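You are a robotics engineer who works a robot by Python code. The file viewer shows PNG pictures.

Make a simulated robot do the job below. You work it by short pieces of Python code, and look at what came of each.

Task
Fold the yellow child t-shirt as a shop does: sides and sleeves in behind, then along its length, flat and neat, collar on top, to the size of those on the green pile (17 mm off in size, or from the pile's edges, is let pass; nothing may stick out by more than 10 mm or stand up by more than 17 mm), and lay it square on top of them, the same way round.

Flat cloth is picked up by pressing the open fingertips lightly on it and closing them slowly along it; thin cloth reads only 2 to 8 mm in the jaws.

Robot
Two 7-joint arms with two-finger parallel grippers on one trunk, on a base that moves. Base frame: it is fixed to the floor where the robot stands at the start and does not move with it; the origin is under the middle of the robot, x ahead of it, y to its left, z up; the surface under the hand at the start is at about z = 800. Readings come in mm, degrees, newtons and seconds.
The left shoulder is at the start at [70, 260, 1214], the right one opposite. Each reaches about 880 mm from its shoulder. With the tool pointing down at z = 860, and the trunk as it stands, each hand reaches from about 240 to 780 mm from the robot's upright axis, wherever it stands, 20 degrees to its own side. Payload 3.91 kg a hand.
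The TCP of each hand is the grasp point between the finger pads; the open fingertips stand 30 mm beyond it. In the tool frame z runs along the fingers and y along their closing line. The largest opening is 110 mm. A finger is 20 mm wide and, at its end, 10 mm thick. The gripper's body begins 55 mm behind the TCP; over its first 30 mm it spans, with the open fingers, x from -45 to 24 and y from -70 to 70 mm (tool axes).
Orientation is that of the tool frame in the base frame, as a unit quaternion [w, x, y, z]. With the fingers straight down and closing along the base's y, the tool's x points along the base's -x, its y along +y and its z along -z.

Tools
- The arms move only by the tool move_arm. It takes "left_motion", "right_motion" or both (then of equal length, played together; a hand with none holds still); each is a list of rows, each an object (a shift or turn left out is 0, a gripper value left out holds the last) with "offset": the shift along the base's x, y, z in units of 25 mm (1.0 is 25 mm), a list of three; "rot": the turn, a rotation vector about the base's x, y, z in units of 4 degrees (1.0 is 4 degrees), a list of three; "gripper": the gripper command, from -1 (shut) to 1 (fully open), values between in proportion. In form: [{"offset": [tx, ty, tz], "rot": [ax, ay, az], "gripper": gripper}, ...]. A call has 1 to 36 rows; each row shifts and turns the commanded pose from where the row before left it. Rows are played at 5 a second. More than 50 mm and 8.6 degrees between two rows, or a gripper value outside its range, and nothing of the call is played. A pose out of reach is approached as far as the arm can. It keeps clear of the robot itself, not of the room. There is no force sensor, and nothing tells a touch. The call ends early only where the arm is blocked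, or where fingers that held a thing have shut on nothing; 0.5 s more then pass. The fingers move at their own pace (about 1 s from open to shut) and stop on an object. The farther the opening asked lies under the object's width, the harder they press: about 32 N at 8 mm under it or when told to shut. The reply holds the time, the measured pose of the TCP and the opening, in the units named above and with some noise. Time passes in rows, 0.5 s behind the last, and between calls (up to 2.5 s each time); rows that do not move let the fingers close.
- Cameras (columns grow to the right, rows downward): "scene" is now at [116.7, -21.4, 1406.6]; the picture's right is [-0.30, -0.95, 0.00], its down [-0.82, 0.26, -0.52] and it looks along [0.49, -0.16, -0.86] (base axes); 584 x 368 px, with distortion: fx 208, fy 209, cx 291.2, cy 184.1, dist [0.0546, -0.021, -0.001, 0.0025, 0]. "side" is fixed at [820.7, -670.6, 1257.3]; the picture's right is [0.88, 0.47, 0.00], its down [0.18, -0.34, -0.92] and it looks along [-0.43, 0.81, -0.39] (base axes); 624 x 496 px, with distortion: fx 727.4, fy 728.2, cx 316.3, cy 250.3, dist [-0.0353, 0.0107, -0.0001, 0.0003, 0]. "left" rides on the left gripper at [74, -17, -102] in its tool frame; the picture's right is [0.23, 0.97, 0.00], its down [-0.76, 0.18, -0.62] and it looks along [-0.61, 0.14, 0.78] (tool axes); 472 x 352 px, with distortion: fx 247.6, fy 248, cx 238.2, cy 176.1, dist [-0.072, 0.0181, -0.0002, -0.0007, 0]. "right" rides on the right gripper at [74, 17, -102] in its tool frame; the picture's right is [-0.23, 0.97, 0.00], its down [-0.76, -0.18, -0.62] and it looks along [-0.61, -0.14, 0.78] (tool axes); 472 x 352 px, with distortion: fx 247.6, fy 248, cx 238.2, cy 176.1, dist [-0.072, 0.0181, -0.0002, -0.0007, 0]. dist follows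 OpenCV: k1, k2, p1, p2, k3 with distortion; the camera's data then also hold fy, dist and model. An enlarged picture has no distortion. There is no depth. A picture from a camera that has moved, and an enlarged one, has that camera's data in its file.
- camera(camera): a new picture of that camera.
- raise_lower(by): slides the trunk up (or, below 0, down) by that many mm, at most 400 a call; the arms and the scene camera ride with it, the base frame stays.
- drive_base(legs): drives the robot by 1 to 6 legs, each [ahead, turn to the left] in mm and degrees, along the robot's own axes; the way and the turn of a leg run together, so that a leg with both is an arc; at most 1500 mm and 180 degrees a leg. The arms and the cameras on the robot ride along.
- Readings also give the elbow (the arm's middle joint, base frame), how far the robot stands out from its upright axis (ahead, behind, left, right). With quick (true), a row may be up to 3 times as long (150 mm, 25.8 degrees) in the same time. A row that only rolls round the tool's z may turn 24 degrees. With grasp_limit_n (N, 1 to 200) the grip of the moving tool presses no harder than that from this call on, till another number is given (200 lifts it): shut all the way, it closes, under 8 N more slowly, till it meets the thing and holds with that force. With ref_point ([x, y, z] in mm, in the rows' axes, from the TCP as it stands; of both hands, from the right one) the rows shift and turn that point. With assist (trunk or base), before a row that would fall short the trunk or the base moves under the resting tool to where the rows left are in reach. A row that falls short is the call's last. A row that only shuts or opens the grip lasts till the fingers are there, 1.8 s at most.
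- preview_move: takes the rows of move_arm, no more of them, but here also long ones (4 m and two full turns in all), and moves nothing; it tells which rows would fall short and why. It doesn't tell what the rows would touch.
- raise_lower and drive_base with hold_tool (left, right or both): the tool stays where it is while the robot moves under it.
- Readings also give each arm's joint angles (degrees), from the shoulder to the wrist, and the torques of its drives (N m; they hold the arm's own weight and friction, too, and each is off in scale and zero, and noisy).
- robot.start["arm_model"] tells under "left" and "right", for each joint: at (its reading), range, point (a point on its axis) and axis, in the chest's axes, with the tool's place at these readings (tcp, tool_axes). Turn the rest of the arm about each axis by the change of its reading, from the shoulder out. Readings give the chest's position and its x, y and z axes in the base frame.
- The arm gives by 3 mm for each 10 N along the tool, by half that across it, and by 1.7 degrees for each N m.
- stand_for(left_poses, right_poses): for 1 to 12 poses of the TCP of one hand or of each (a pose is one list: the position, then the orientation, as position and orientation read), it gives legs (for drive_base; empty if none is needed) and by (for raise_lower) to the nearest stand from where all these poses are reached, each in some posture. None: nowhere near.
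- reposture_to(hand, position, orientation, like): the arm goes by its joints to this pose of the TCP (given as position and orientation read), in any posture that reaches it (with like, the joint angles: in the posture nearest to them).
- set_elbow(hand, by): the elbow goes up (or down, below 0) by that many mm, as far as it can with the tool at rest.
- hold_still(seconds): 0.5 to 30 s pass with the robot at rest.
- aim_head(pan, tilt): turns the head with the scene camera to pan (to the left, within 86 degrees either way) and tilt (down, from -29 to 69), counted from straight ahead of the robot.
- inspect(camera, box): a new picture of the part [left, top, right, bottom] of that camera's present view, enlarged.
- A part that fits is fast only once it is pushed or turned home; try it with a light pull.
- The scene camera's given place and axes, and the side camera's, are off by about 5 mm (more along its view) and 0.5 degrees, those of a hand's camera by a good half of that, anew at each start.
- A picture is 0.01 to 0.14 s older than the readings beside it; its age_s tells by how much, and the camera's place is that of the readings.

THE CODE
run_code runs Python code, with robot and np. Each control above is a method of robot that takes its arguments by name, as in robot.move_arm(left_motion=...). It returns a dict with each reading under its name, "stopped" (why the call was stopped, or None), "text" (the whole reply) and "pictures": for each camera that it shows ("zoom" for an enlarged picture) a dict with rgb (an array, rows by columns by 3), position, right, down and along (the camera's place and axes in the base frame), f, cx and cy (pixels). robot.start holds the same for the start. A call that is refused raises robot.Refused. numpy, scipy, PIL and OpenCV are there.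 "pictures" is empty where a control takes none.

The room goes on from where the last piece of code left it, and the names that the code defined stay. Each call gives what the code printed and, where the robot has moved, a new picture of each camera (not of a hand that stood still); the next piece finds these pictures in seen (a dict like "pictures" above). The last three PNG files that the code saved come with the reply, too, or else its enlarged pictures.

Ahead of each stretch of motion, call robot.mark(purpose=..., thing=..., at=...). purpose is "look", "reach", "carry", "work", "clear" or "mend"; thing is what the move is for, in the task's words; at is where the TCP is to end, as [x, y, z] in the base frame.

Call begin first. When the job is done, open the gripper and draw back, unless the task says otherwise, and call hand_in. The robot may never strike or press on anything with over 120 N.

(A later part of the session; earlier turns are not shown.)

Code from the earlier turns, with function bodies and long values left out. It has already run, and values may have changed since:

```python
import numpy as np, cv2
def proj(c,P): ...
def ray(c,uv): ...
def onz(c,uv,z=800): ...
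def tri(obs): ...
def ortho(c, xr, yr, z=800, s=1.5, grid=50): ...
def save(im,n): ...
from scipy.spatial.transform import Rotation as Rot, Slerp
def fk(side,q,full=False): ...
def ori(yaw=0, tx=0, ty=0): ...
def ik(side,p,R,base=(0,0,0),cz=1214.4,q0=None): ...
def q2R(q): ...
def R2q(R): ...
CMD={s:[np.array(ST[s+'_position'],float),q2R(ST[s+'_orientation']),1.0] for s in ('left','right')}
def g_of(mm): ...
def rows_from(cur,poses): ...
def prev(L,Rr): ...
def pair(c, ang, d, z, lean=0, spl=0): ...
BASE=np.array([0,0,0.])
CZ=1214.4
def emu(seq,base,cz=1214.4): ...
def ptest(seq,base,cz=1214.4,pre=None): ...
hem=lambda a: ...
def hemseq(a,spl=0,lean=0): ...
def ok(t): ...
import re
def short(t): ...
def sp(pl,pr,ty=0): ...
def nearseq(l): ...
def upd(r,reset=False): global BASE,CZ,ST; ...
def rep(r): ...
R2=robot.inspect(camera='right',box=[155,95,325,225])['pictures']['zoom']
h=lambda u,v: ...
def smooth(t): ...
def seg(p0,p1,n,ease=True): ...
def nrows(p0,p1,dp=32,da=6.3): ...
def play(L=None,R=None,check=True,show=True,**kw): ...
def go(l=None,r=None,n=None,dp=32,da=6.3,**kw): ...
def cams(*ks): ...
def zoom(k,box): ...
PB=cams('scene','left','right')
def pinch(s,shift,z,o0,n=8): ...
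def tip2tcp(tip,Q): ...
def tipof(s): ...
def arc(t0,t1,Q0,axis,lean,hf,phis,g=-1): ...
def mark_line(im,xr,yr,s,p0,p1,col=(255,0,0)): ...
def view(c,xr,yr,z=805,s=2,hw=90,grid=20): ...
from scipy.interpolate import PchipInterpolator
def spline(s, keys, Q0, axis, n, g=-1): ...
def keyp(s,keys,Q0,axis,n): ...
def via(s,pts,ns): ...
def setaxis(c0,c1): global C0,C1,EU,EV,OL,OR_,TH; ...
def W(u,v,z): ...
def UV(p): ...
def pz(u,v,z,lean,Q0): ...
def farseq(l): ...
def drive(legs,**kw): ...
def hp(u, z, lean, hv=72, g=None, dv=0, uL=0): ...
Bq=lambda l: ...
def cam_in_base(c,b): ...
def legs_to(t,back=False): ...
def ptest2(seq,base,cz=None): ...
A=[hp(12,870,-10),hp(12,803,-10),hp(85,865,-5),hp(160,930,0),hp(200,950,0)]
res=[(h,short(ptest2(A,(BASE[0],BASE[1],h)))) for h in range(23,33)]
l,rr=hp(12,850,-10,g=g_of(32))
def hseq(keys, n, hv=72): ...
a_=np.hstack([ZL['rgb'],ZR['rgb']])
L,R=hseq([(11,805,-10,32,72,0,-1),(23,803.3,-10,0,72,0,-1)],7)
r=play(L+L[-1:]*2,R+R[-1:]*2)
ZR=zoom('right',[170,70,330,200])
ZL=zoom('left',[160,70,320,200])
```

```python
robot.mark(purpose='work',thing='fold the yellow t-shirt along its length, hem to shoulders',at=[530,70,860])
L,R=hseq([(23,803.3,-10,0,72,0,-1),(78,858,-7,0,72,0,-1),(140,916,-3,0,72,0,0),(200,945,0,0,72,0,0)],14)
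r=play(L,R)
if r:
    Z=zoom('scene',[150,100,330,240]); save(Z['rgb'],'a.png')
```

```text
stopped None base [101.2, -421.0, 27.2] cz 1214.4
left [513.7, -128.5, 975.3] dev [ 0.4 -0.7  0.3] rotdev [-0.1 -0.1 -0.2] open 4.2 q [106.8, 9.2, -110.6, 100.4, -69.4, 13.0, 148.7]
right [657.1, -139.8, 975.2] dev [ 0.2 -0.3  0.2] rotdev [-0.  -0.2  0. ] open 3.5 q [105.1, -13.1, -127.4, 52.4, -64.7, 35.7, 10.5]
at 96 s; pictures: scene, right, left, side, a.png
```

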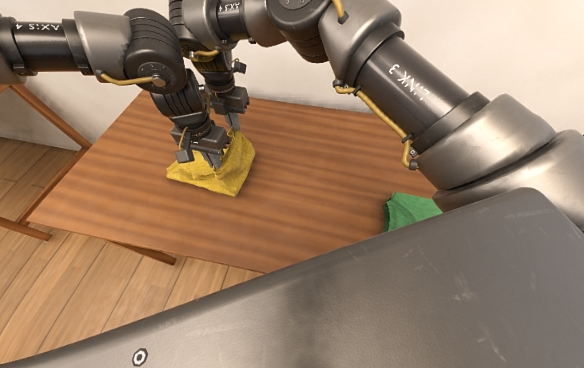

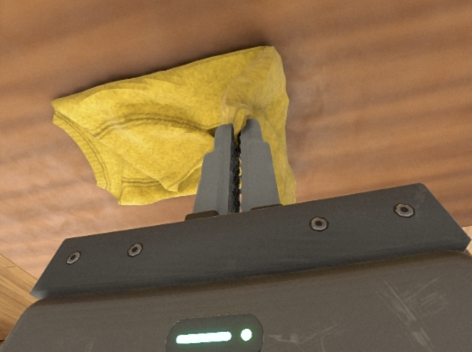

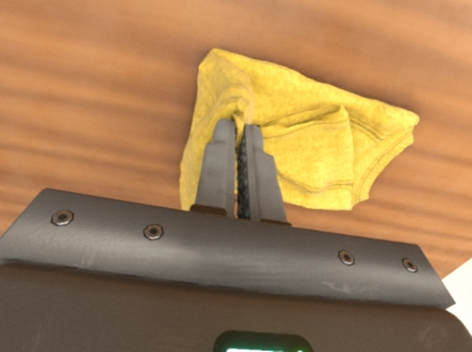

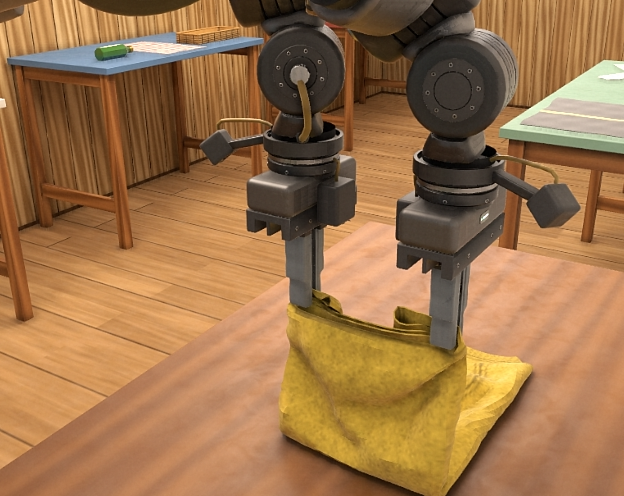

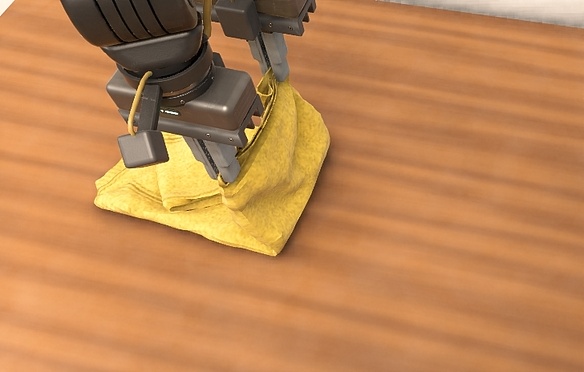

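```python
def base_path(b,legs,n=4):
    b=np.array(b,float); out=[]
    for s,t in legs:
        for i in range(n):
            hm=np.radians(b[2]+t/n/2); b=b+[s/n*np.cos(hm),s/n*np.sin(hm),t/n]; out.append(b.copy())
    return out
def hold_test(legs,after,n=3):
    cur=((CMD['left'][0],CMD['left'][1],None),(CMD['right'][0],CMD['right'][1],None)); L=[];R=[]
    bp=base_path(BASE,legs,n)
    for b in bp:
        l,r_=emu([cur],b,CZ); L+=l;R+=r_
    l,r_=emu(after,bp[-1],CZ); L+=l;R+=r_
    t=prev(L,R); t=re.sub(r'; (another|with assist|no other|the trunk)[^\n]*','',t).replace(' (1 is at the shoulder)','').replace('hand would fall short','').replace('\n',' | ')
    return np.round(bp[-1]),t
aft=lambda l:[hp(300,928,l/2),hp(398,830,l),hp(412,830,l),hp(425,880,l/2)]
for legs in ([[0,12],[140,12]],[[0,16],[150,8]],[[0,14],[160,8]],[[0,18],[160,3]],[[0,14],[165,5]],[[0,20],[150,0]]):
    b,t=hold_test(legs,aft(20)); print(legs,b,short(t),short(hold_test(legs,aft(30))[1]))
```

```text
[[0, 12], [140, 12]] [ 200. -322.   51.] r8:8 l10:21/r8:49
[[0, 16], [150, 8]] [ 203. -311.   51.] r9:11 l10:31/r8:40
[[0, 14], [160, 8]] [ 214. -308.   49.] r9:13 l10:30/r8:42
[[0, 18], [160, 3]] [ 211. -305.   48.] r9:15 l10:22/r8:44
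[[0, 14], [165, 5]] [ 220. -307.   46.] r8:9 l10:21/r8:50
[[0, 20], [150, 0]] [ 203. -311.   47.] l10:29/r8:14 l10:19/r8:55
at 96 s; pictures: scene, side
```

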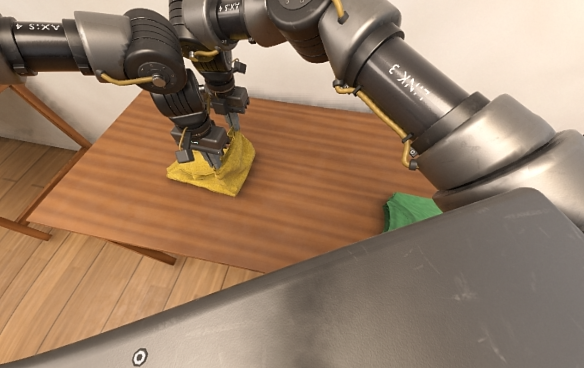

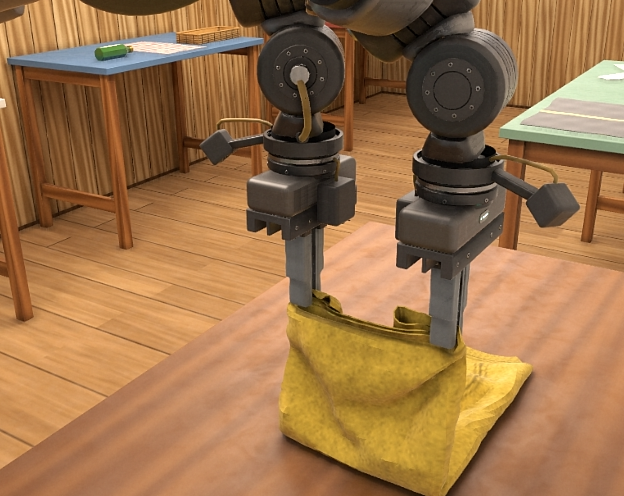

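```python
for legs in ([[0,22],[160,2]],[[0,22],[170,2]],[[0,24],[170,0]],[[0,20],[165,6]],[[0,24],[180,-2]],[[0,18],[160,8]],[[0,26],[175,-4]]):
    b,t=hold_test(legs,aft(20)); print(legs,b,short(t),short(hold_test(legs,aft(28))[1]),t[:150])
```

```text
[[0, 22], [160, 2]] [ 204. -298.   51.] 0 l10:35/r8:22 every row is in reach
[[0, 22], [170, 2]] [ 210. -290.   51.] 0 r8:15 every row is in reach
[[0, 24], [170, 0]] [ 208. -289.   51.] 0 r8:15 every row is in reach
[[0, 20], [165, 6]] [ 207. -294.   53.] l6:8 l6:8/r8:12 left : row 6 (row 6: joint 2, 5 at its end; short by 8.0 mm and 0.0 degrees; the last pose is in reach with the trunk moved by 200.0 mm
[[0, 24], [180, -2]] [ 216. -283.   49.] 0 r8:15 every row is in reach
[[0, 18], [160, 8]] [ 206. -300.   53.] 0 r8:16 every row is in reach
[[0, 26], [175, -4]] [ 211. -285.   49.] l3:11 l3:11/r8:18 left : row 3 (row 3: joint 2, 5 at its end; short by 11.0 mm and 1.0 degrees; the last pose is in reach with the trunk moved by 50.0 mm
at 96 s; pictures: scene, side
```

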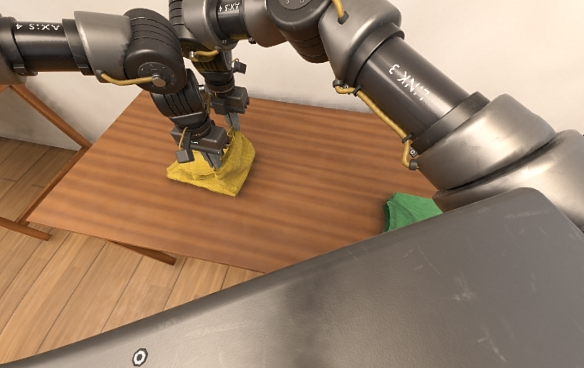

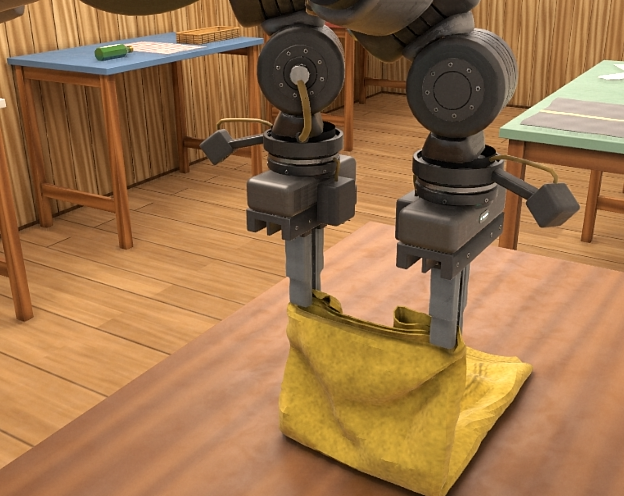

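```python
keep={s:[CMD[s][0].copy(),CMD[s][1]] for s in CMD}
r=drive([[0,22],[168,1]],hold_tool='both')
for s in CMD: print(s,np.round(CMD[s][0]-keep[s][0],1),np.round(np.degrees((CMD[s][1]*keep[s][1].inv()).as_rotvec()),1))
```

```text
stopped None base [211.7, -292.8, 50.3] cz 1214.6
left [513.1, -128.6, 975.3] dev [0. 0. 0.] rotdev [0. 0. 0.] open 4.2 q [107.6, -22.3, -100.0, 102.4, -70.2, 12.2, 160.8]
right [656.8, -139.7, 974.5] dev [0. 0. 0.] rotdev [0. 0. 0.] open 3.5 q [113.2, 35.9, -117.8, 133.0, -67.6, 4.6, 58.0]
left [-0.2 -0.8  0.3] [ 0.1 -0.1  0.3]
right [-0.1 -0.2 -0.5] [-0.2 -0.1  0.3]
at 103 s; pictures: scene, side
```

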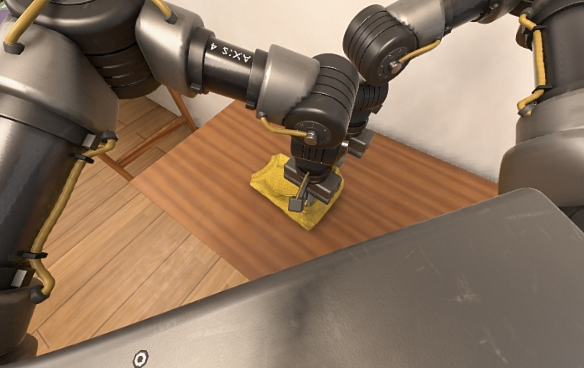

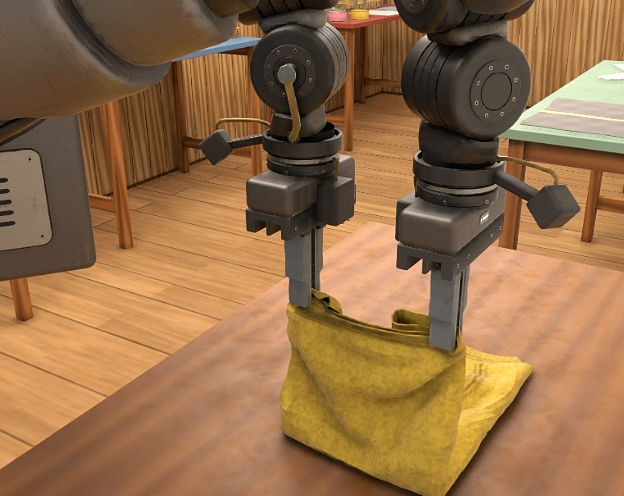

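```python
L,R=hseq([(200,945,0,0,72,0,0),(268,935,6,0,73,1,0),(332,890,14,0,73,2,0),(382,838,20,0,73,3,0)],14)
r=play(L,R)
if r:
    P=cams('left','right','side'); D=zoom('side',[260,300,560,496])
    save(D['rgb'],'a.png')
    save(np.hstack([view(P['left'],(460,740),(-170,130),z=812),view(P['right'],(460,740),(-170,130),z=812)]),'c.png')
```

```text
stopped None base [211.6, -292.9, 50.3] cz 1212.1
left [530.3, 63.0, 866.2] dev [-0.5 -0.6  0. ] rotdev [ 0.2 -0.1 -0.3] open 3.1 q [91.8, 0.4, -114.3, 80.5, -56.9, 23.3, 118.1]
right [675.7, 51.4, 866.4] dev [-0.7 -0.5  0.2] rotdev [ 0.3 -0.1  0.1] open 3.8 q [95.0, -5.0, -134.0, 57.8, -72.7, 36.1, 24.1]
at 107 s; pictures: scene, right, left, side, a.png, c.png
```

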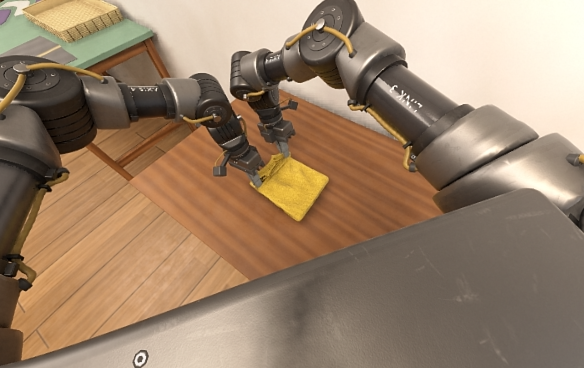

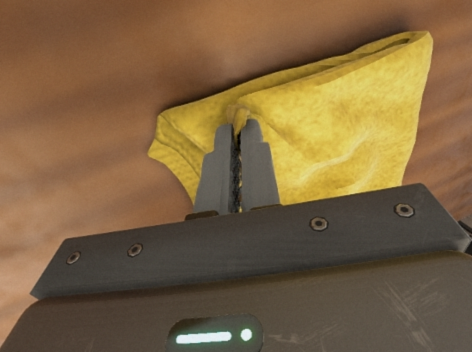

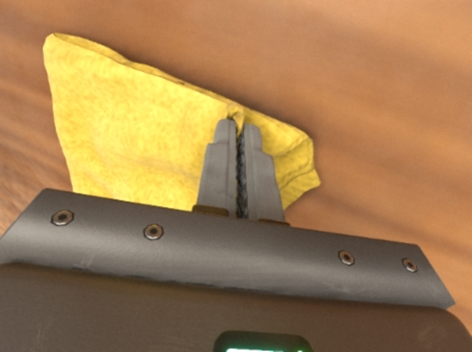

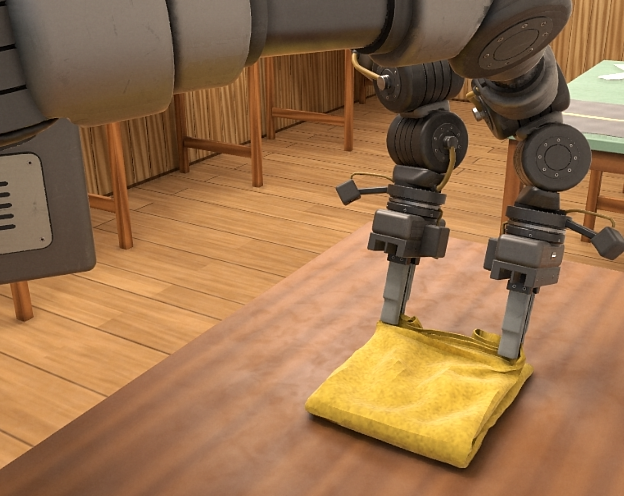

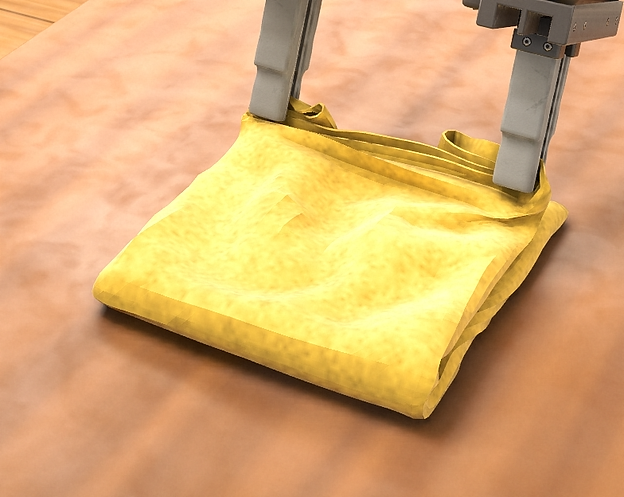

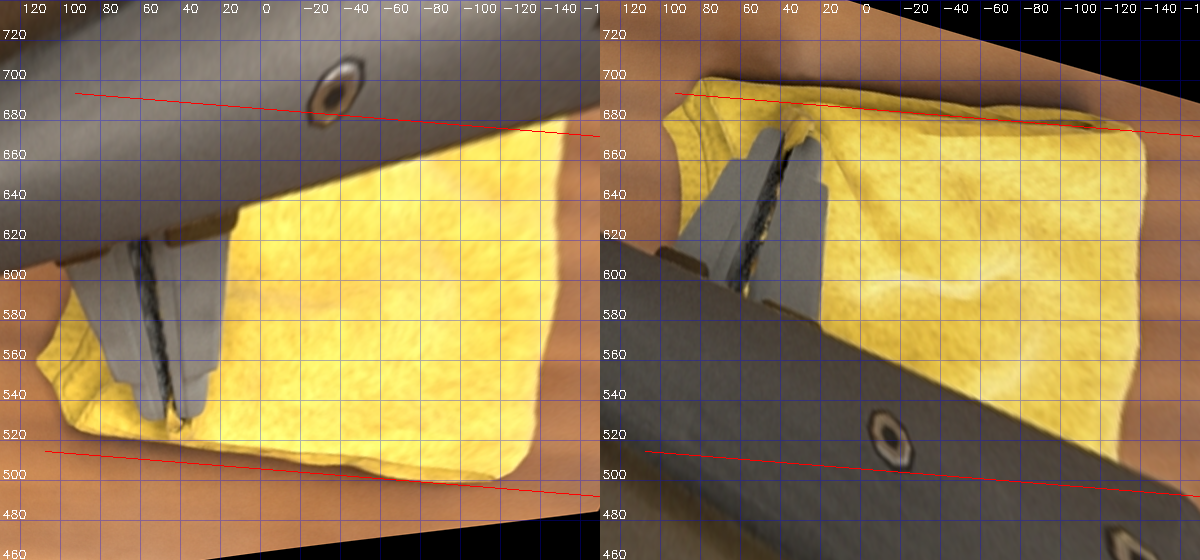

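```python
Z=zoom('scene',[235,135,345,230])
save(Z['rgb'],'a.png')
save(np.hstack([view(Z,(460,740),(-170,130),z=812),view(D,(460,740),(-170,130),z=812)]),'c.png')
```

```text
at 108 s; pictures: a.png, c.png
```

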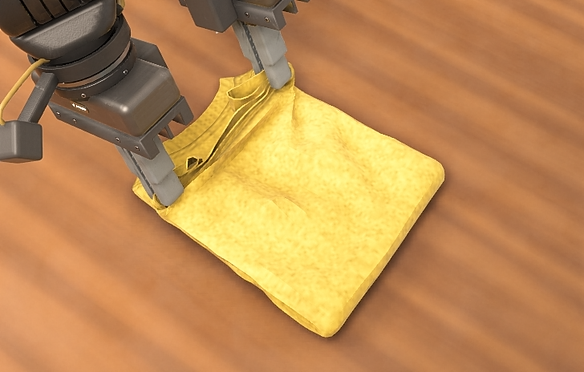

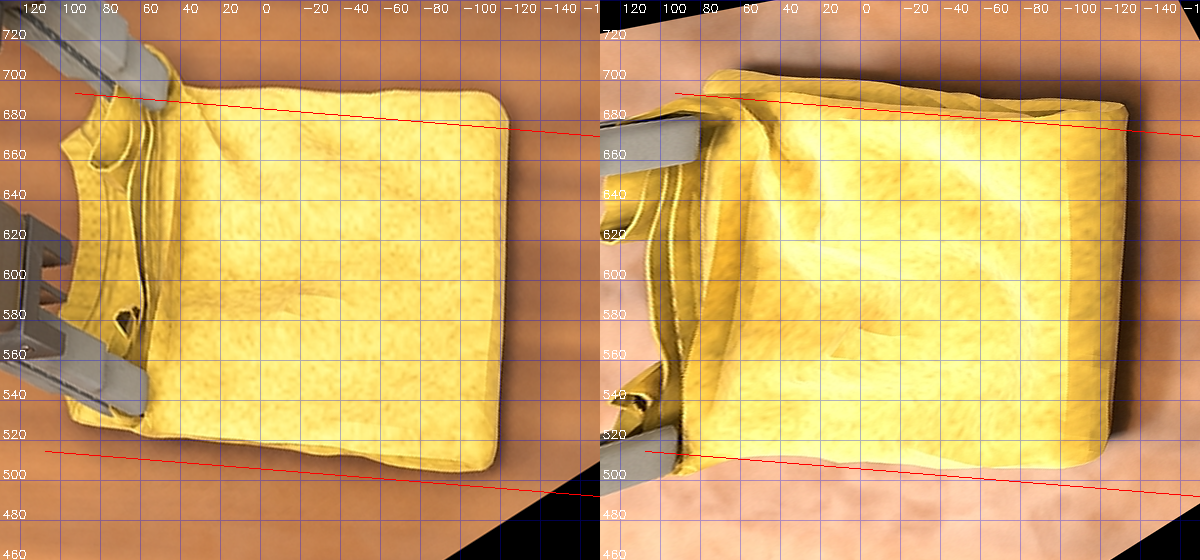

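```python
L,R=hseq([(382,838,20,0,73,3,0),(401,833,21,0,74,4,-4.5)],4)
r=play(L,R)
if r:
    Z=zoom('scene',[235,135,345,230]); D=zoom('side',[260,300,560,496])
    save(Z['rgb'],'a.png')
    save(np.hstack([view(Z,(460,740),(-170,130),z=812),view(D,(460,740),(-170,130),z=812)]),'c.png')
```

```text
stopped None base [211.7, -292.9, 50.3] cz 1212.1
left [532.4, 87.2, 861.1] dev [-0.4 -0.3  0.1] rotdev [-0.2  0.1 -0.3] open 3.1 q [91.3, 0.8, -115.9, 75.3, -56.9, 27.3, 113.4]
right [678.4, 66.2, 861.2] dev [-1.2 -0.4  0.2] rotdev [ 0.2 -0.3  0.1] open 3.8 q [92.8, -10.3, -140.5, 47.6, -73.1, 43.2, 19.3]
at 110 s; pictures: scene, right, left, side, a.png, c.png
```

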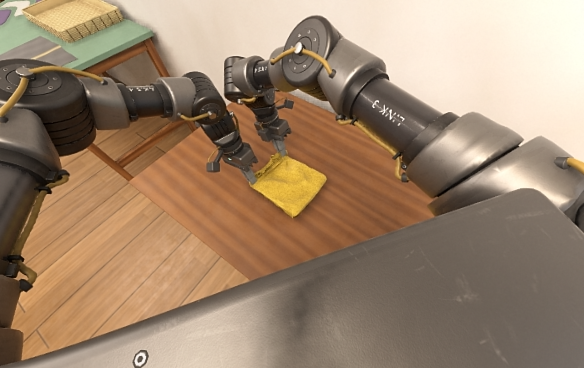

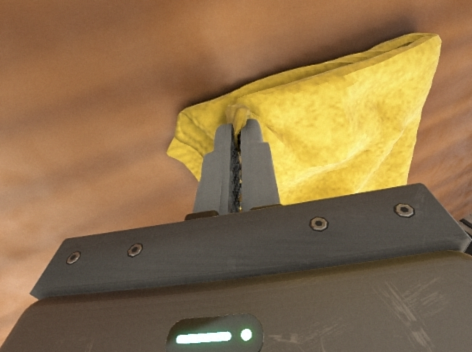

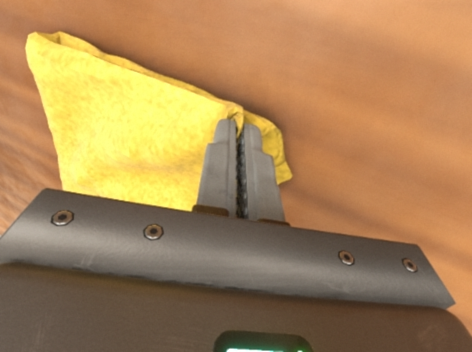

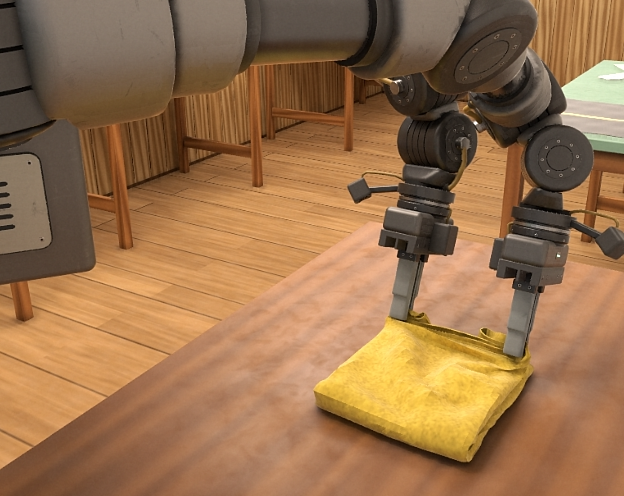

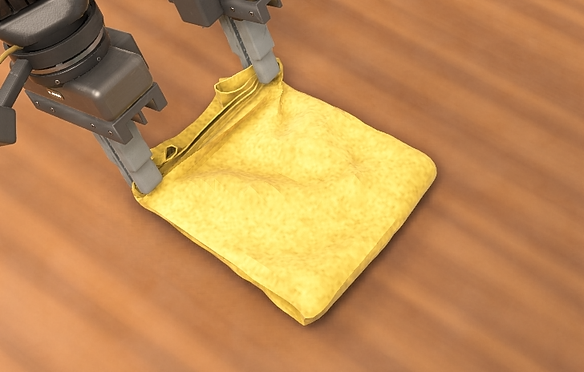

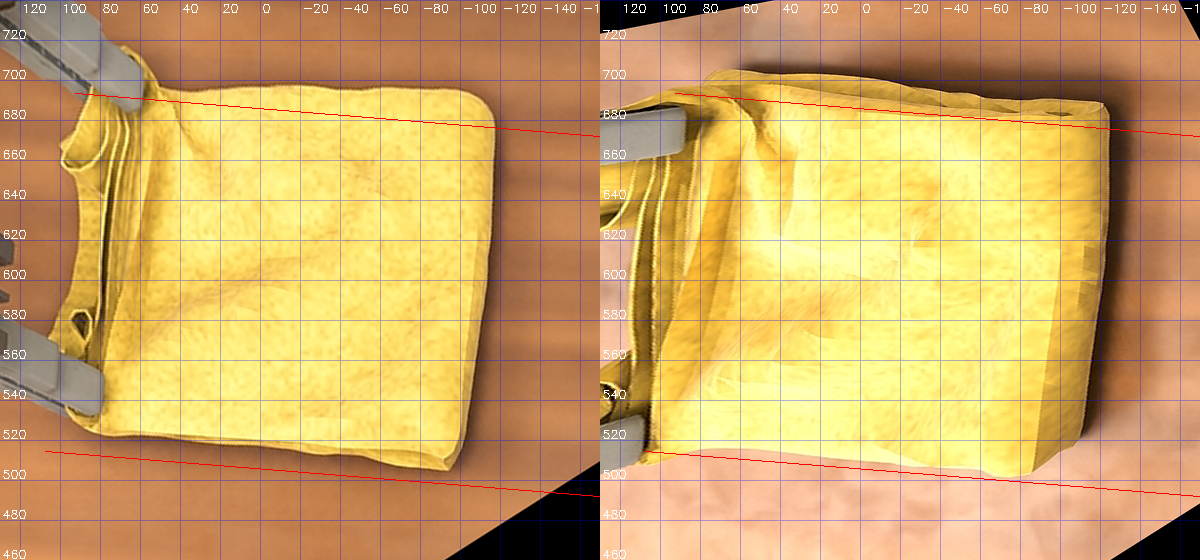

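```python
robot.mark(purpose='clear',thing='hem of the yellow t-shirt: let go',at=[535,105,915])
L,R=hseq([(401,833,21,3,74,4,-4.5),(413,834,14,28,74,4,-4.5),(432,835,3,30,74,4,-4.5),(436,858,0,32,74,4,-4.5),(400,895,-5,36,72,4,-3)],14)
r=play(L,R)
if r:
    Z=zoom('scene',[235,135,345,230]); D=zoom('side',[280,300,560,490])
    save(Z['rgb'],'a.png');save(D['rgb'],'b.png')
    save(np.hstack([view(Z,(460,740),(-170,130),z=815),view(D,(460,740),(-170,130),z=815)]),'c.png')
```

```text
stopped None base [211.7, -292.9, 50.3] cz 1215.9
left [532.6, 71.4, 925.3] dev [-0.9 -0.2  0.4] rotdev [ 0.  -0.1 -0.2] open 35.3 q [102.5, -6.6, -114.4, 91.7, -67.2, 8.0, 132.8]
right [675.8, 53.4, 925.7] dev [-0.7 -0.6  0.8] rotdev [ 0.  -0.   0.1] open 36.0 q [102.0, 16.2, -117.4, 92.2, -61.7, 7.4, 40.8]
at 113 s; pictures: scene, right, left, side, a.png, b.png, c.png
```

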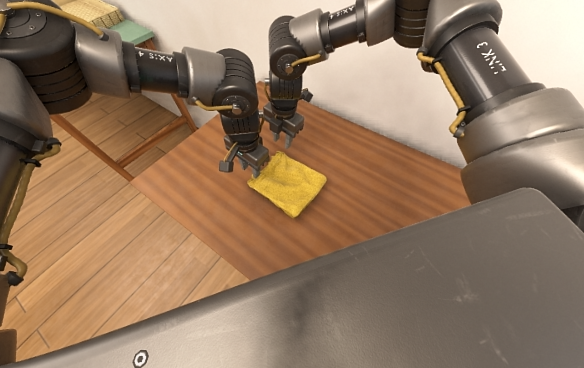

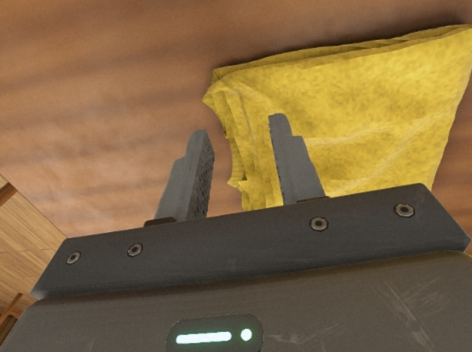

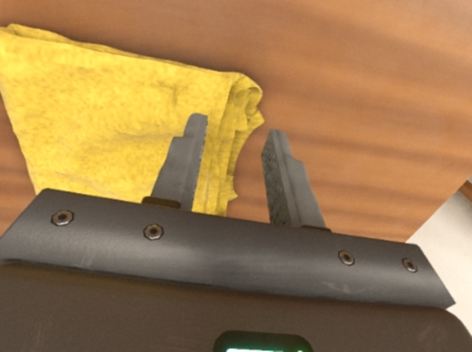

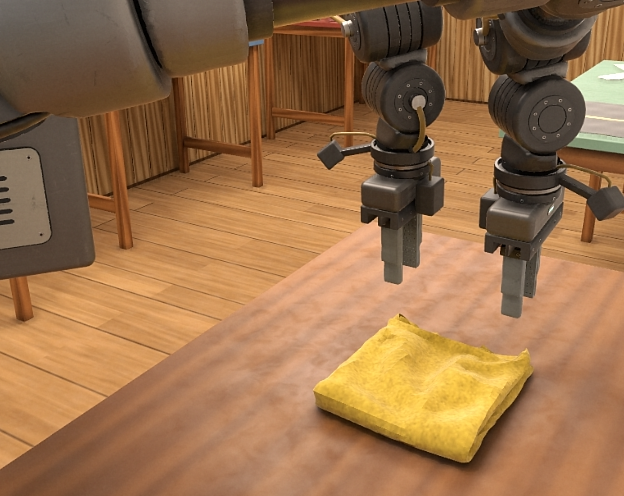

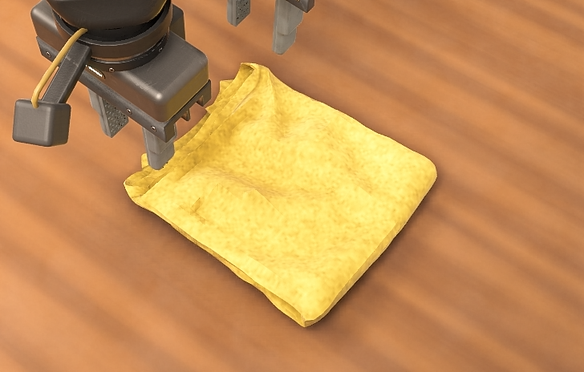

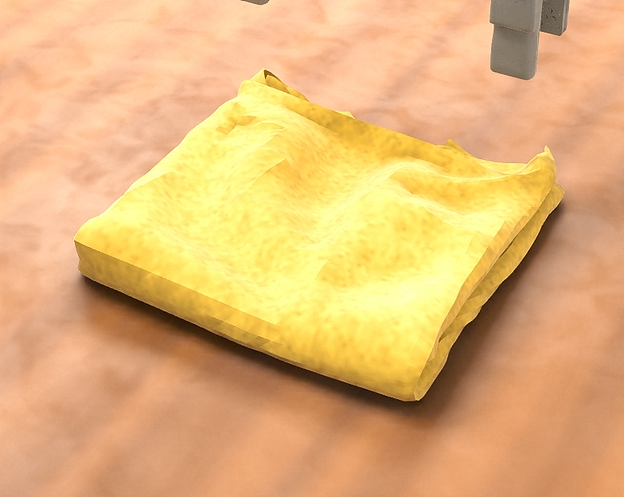

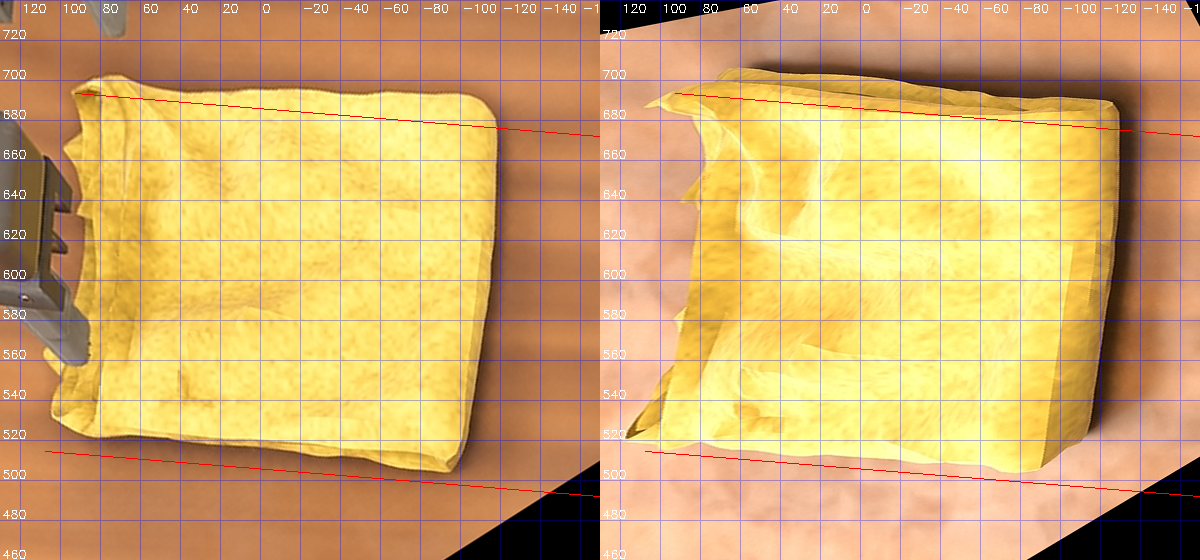

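```python
ZL=zoom('left',[0,10,290,230]); ZR=zoom('right',[185,10,472,230]); Z2_=zoom('scene',[245,145,300,195])
save(cv2.resize(ZL['rgb'],None,fx=1.6,fy=1.6),'a.png');save(cv2.resize(ZR['rgb'],None,fx=1.6,fy=1.6),'b.png');save(Z2_['rgb'],'c.png')
```

```text
at 113 s; pictures: a.png, b.png, c.png
```

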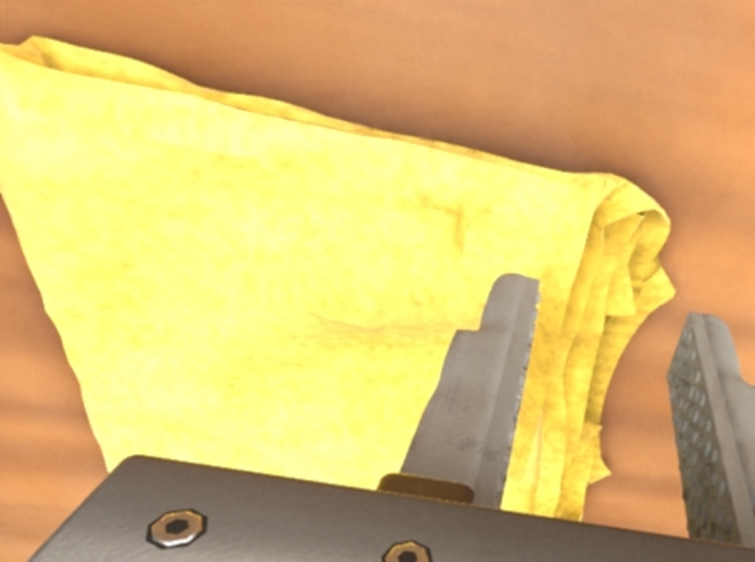

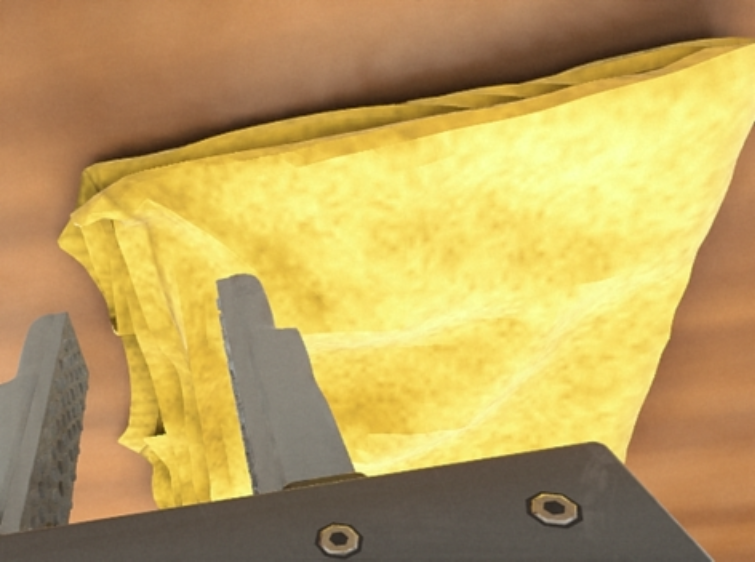

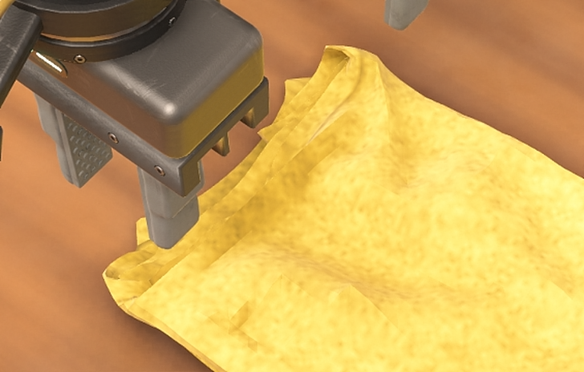

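```python
h6=lambda u,v:(u/1.6,v/1.6)
print('far corner',tri([(D,(547,148)),(Z2_,(327,46))]))
print('near corner',tri([(D,(265,69)),(Z2_,(104,278))]), tri([(D,(265,69)),(ZL,h6(668,212))]))
print('fold near top',tri([(D,(75,240)),(Z,(312,313))]))
print('fold near bottom',onz(D,(80,271),803),'far bottom',onz(D,(415,400),803))
save(np.hstack([view(ZL,(480,720),(0,130),z=828,s=3,grid=10),view(ZR,(480,720),(0,130),z=828,s=3,grid=10)]),'c.png')
```

```text
far corner (array([689.98903316,  90.04037243, 822.79398466]), [array([-1.4,  1.1]), array([-0.2, -1.9])])
near corner (array([527.71682338,  97.43818771, 825.20702463]), [array([-2.2,  1.5]), array([-0.5, -3.3])]) (array([526.20454381,  99.46435267, 823.95755195]), [array([-3.4,  1.3]), array([1.5, 3.6])])
fold near top (array([512.91842321, -97.17874434, 822.27406829]), [array([ 3.9, -2. ]), array([0.5, 2.7])])
fold near bottom [513.07669661 -96.29568435 803.        ] far bottom [ 684.22809716 -111.90127937  803.        ]
at 113 s; pictures: c.png
```

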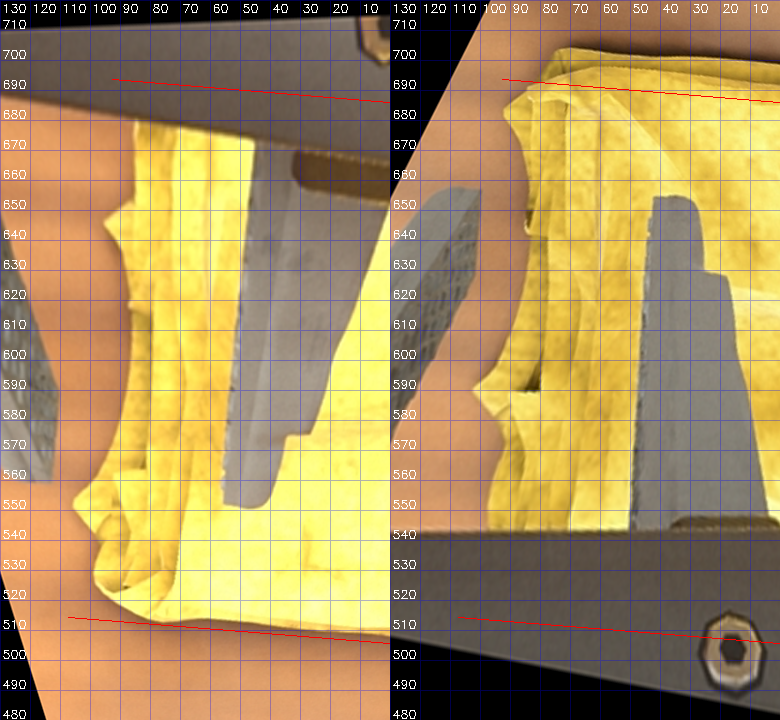

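```python
robot.mark(purpose='work',thing='pat the hem corners of the yellow t-shirt flat',at=[533,84,846])
print(UV((532,84)),UV((680,72)))
L,R=hseq([(400,895,-5,36,72,4,-3),(408,850,0,14,74,4,-1),(413,815,0,10,74,4,-1)],8)
L2,R2_=hseq([(413,815,0,10,74,4,-1),(412,850,0,14,74,4,-1),(370,900,-5,30,70,4,0)],7)
r=play(L+L[-1:]+L2,R+R[-1:]+R2_)
if r:
    D=zoom('side',[280,300,560,490]); save(D['rgb'],'b.png')
save(np.hstack([ortho(PB['right'],(350,600),(-870,-580),z=852,s=2,grid=20),ortho(R2,(350,600),(-870,-580),z=852,s=2,grid=20)]),'a.png')
```

```text
[412.7 -70.5] [412.6  78. ]
stopped None base [211.6, -292.9, 50.3] cz 1214.0
left [532.6, 36.9, 930.9] dev [-0.2 -1.6  1. ] rotdev [-0.2 -0.  -0.2] open 30.4 q [103.3, -9.5, -112.3, 94.1, -68.3, 8.1, 138.0]
right [672.3, 26.3, 930.1] dev [-0.1 -0.9  0.2] rotdev [ 0. -0.  0.] open 30.1 q [103.8, 19.4, -117.8, 99.5, -61.5, 5.7, 44.2]
at 118 s; pictures: scene, right, left, side, b.png, a.png
```

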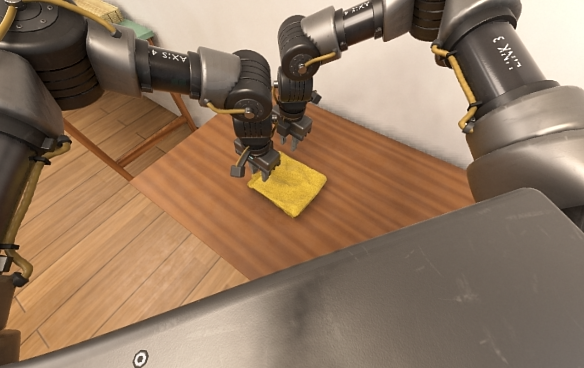

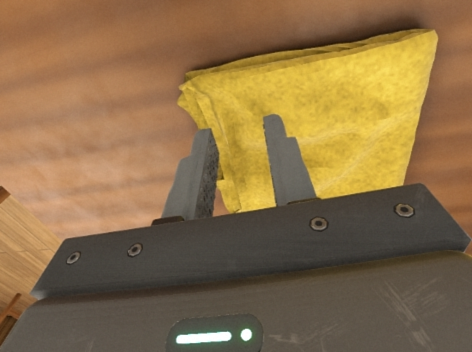

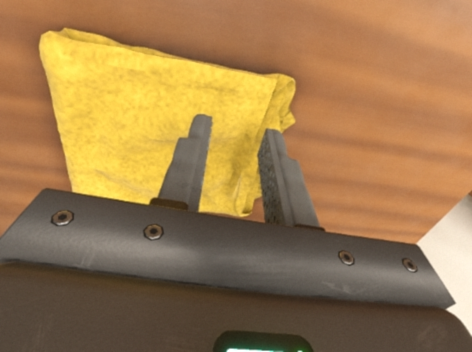

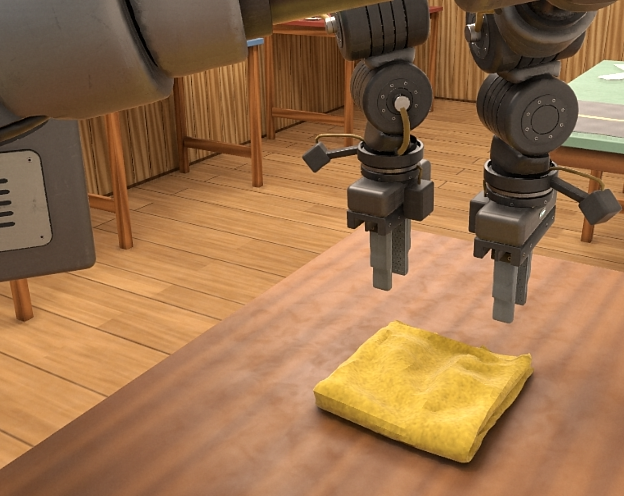

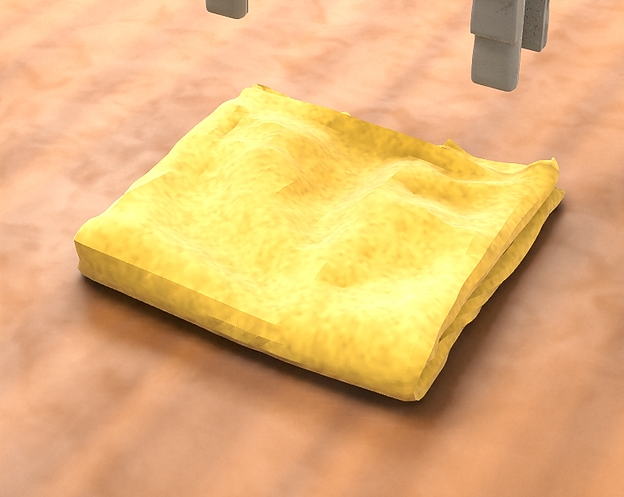

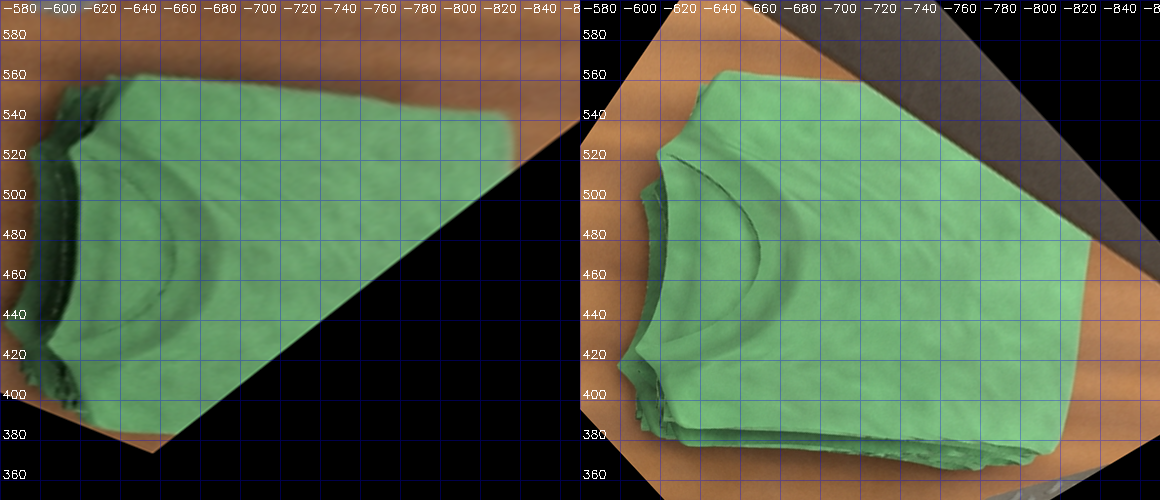

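```python
PC0=np.array([459,-831,0.]); PTH=-5.0
PV=np.array([np.cos(np.radians(PTH)),np.sin(np.radians(PTH)),0]); PU=np.array([-PV[1],PV[0],0])
def pp(u,z,lean,hv=68,g=None,dv=0,uL=0):
    # over the pile: left hand far, right hand near; lean>0: wrists away from the collar end
    out=[]
    for sgn,yaw in ((1,PTH-180),(-1,PTH)):
        Q=Rot.from_rotvec(PV*np.radians(lean))*ori(yaw)
        out.append((tip2tcp(PC0+PU*(u+sgn*uL)+PV*(sgn*hv+dv)+[0,0,z],Q),Q,g))
    return tuple(out)
print(pp(0,800,20)[0][1].apply([0,0,1]))
pick=lambda l:[hp(215,870,-l,68),hp(232,815,-l,68),hp(255,930,-l/2,68),hp(270,1065,0,68)]
for bx,by in ((100,-420),(130,-390),(160,-355),(70,-450)):
    for l in (35,50):
        print('pick',bx,by,l,[(h,short(ptest2(pick(l),(bx,by,h)))) for h in (26,32,38,44,50)])
lay=lambda l:[pp(240,1085,0),pp(235,1050,0),pp(120,960,l/2),pp(15,872,l),pp(-20,880,l)]
for bx,by in ((100,-420),(130,-390),(160,-355),(70,-450),(160,-440)):
    for l in (15,30):
        print('lay',bx,by,l,[(h,short(ptest(lay(l),(bx,by,h)))) for h in (-42,-48,-54,-60)])
```

```text
[ 0.02980902  0.34071865 -0.93969262]
pick 100 -420 35 [(26, 'l4:104/r4:42'), (32, 'r4:36'), (38, 'l1:12'), (44, 'l1:27'), (50, 'l1:54')]
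pick 100 -420 50 [(26, 'l1:29/r4:70'), (32, 'l1:30/r4:26'), (38, 'l1:28/r4:7'), (44, 'l1:41'), (50, 'l1:69')]
pick 130 -390 35 [(26, 'l4:27/r4:22'), (32, 'l1:3'), (38, 'l1:9'), (44, 'l1:24'), (50, 'l1:51')]
pick 130 -390 50 [(26, 'l1:33/r4:16'), (32, 'l1:26'), (38, 'l1:21'), (44, 'l1:38'), (50, 'l1:67')]
pick 160 -355 35 [(26, 'l1:19'), (32, 'l1:12'), (38, 'l1:19'), (44, 'l1:35'), (50, 'l1:61')]
pick 160 -355 50 [(26, 'l1:39'), (32, 'l1:32'), (38, 'l1:34'), (44, 'l1:52'), (50, 'l1:78')]
pick 70 -450 35 [(26, 'r4:93'), (32, 'r4:99'), (38, 'l1:14/r4:66'), (44, 'l1:37/r4:23'), (50, 'l1:64')]
pick 70 -450 50 [(26, 'l1:23/r4:113'), (32, 'l1:36/r4:89'), (38, 'l1:42/r4:38'), (44, 'l1:55/r4:15'), (50, 'l1:80')]
lay 100 -420 15 [(-42, 'l5:31'), (-48, 'l6:35'), (-54, 'l6:7/r2:22'), (-60, 'r2:58')]
lay 100 -420 30 [(-42, 'l5:99'), (-48, 'l5:74'), (-54, 'l5:45/r2:22'), (-60, 'l5:23/r2:58')]
lay 130 -390 15 [(-42, 'l5:60/r2:12'), (-48, 'l5:17'), (-54, 'l6:30'), (-60, 'r2:12')]
lay 130 -390 30 [(-42, 'l5:113/r2:12'), (-48, 'l5:89'), (-54, 'l5:66'), (-60, 'l5:42/r2:12')]
lay 160 -355 15 [(-42, 'l5:94/r2:17'), (-48, 'l5:53'), (-54, 'l5:16'), (-60, 'l6:27')]
lay 160 -355 30 [(-42, 'l5:139/r2:17'), (-48, 'l5:111'), (-54, 'l5:89'), (-60, 'l5:65')]
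lay 70 -450 15 [(-42, 'l5:16'), (-48, 'l6:18/r2:25'), (-54, 'r2:61'), (-60, 'r2:102')]
lay 70 -450 30 [(-42, 'l5:86'), (-48, 'l5:56/r2:25'), (-54, 'l5:30/r2:61'), (-60, 'l6:37/r2:102')]
lay 160 -440 15 [(-42, 'l5:18/r2:68'), (-48, 'l6:7/r2:49'), (-54, 'r2:11'), (-60, 'l2:9/r2:29')]
lay 160 -440 30 [(-42, 'l5:75/r2:68'), (-48, 'l5:42/r2:49'), (-54, 'l5:20/r2:11'), (-60, 'l2:9/r2:29')]
at 118 s; pictures: scene, side
```

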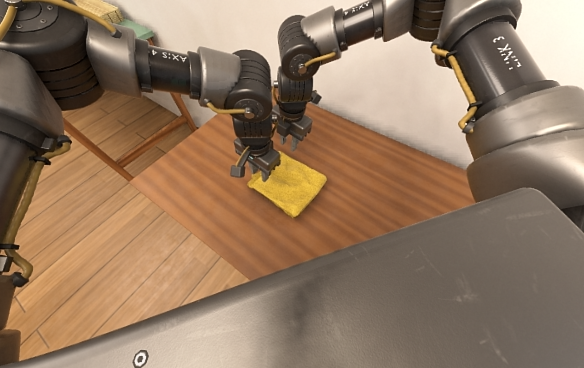

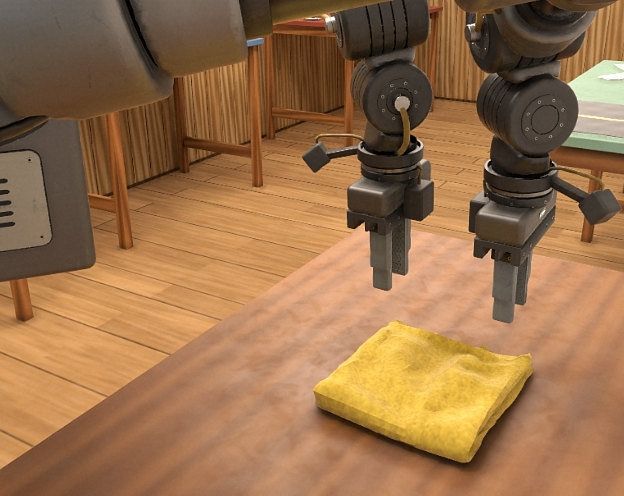

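```python
print(ptest2(pick(45),(130,-390,36)))
pick=lambda l:[hp(240,870,-l*0.7,68),hp(222,830,-l,68),hp(232,815,-l,68),hp(250,930,-l/2,68),hp(240,1060,-5,68)]
for bx,by in ((130,-400),(130,-440),(165,-400),(165,-440),(165,-480),(195,-440)):
    for l in (35,45):
        print('pick',bx,by,l,[(h,short(ptest2(pick(l),(bx,by,h)))) for h in (33,38,43,48)])
print(ptest(lay(30),(160,-440,-55)))
layE=lambda l:[pp(120,960,l/2),pp(15,872,l),pp(-15,875,l)]
for bx,by in ((160,-440),(160,-480),(160,-520),(190,-480),(120,-500)):
    for l in (30,40):
        print('layE',bx,by,l,[(h,short(ptest(layE(l),(bx,by,h)))) for h in (-48,-54,-60,-66)])
```

```text
left : row 1, 2, 3 (row 1: joint 2, 5 at its end; short by 17.0 mm and 17.0 degrees
pick 130 -400 35 [(33, 0), (38, 'l2:21'), (43, 'l2:41'), (48, 'l1:12')]
pick 130 -400 45 [(33, 'l2:33'), (38, 'l2:48'), (43, 'l1:9'), (48, 'l1:24')]
pick 130 -440 35 [(33, 0), (38, 0), (43, 'l2:20'), (48, 'l2:44')]
pick 130 -440 45 [(33, 'l2:15'), (38, 'l2:30'), (43, 'l2:47'), (48, 'l1:13')]
pick 165 -400 35 [(33, 0), (38, 'l2:13'), (43, 'l2:32'), (48, 'l2:48')]
pick 165 -400 45 [(33, 'l2:30'), (38, 'l2:43'), (43, 'l1:3'), (48, 'l1:12')]
pick 165 -440 35 [(33, 0), (38, 0), (43, 'l2:11'), (48, 'l2:29')]
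pick 165 -440 45 [(33, 'l2:13'), (38, 'l2:26'), (43, 'l2:39'), (48, 'l2:51')]
pick 165 -480 35 [(33, 0), (38, 0), (43, 0), (48, 'l2:7')]
pick 165 -480 45 [(33, 0), (38, 'l2:8'), (43, 'l2:22'), (48, 'l2:36')]
pick 195 -440 35 [(33, 'l2:9'), (38, 0), (43, 'l2:5'), (48, 'l2:21')]
pick 195 -440 45 [(33, 'l2:41'), (38, 'l2:24'), (43, 'l2:35'), (48, 'l2:49')]
left : row 5, 6 (row 5: the arm would meet the other arm; short by 18.0 mm and 2.0 degrees; the last pose is in reach with the trunk moved by 50.0 mm | right : row 3 (row 3: joint 5, 7 at its end; short by 25.0 mm and 0.0 degrees
layE 160 -440 30 [(-48, 'l3:42'), (-54, 'l3:20'), (-60, 'l4:30'), (-66, 0)]
layE 160 -440 40 [(-48, 'l3:80'), (-54, 'l3:64'), (-60, 'l3:41'), (-66, 'l3:26')]
layE 160 -480 30 [(-48, 'l3:15'), (-54, 'l4:22'), (-60, 0), (-66, 0)]
layE 160 -480 40 [(-48, 'l3:55'), (-54, 'l3:38'), (-60, 'l3:15'), (-66, 'l4:28')]
layE 160 -520 30 [(-48, 'l4:11'), (-54, 0), (-60, 0), (-66, 0)]
layE 160 -520 40 [(-48, 'l3:29'), (-54, 'l3:6'), (-60, 'l4:18'), (-66, 0)]
layE 190 -480 30 [(-48, 'l3:13'), (-54, 'l4:14'), (-60, 0), (-66, 0)]
layE 190 -480 40 [(-48, 'l3:48'), (-54, 'l3:29'), (-60, 'l3:8'), (-66, 'l4:16')]
layE 120 -500 30 [(-48, 'l3:6/r4:21'), (-54, 0), (-60, 0), (-66, 0)]
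layE 120 -500 40 [(-48, 'l3:52'), (-54, 'l3:31'), (-60, 'l3:8/r4:21'), (-66, 'r4:18')]
at 118 s; pictures: scene, side
```

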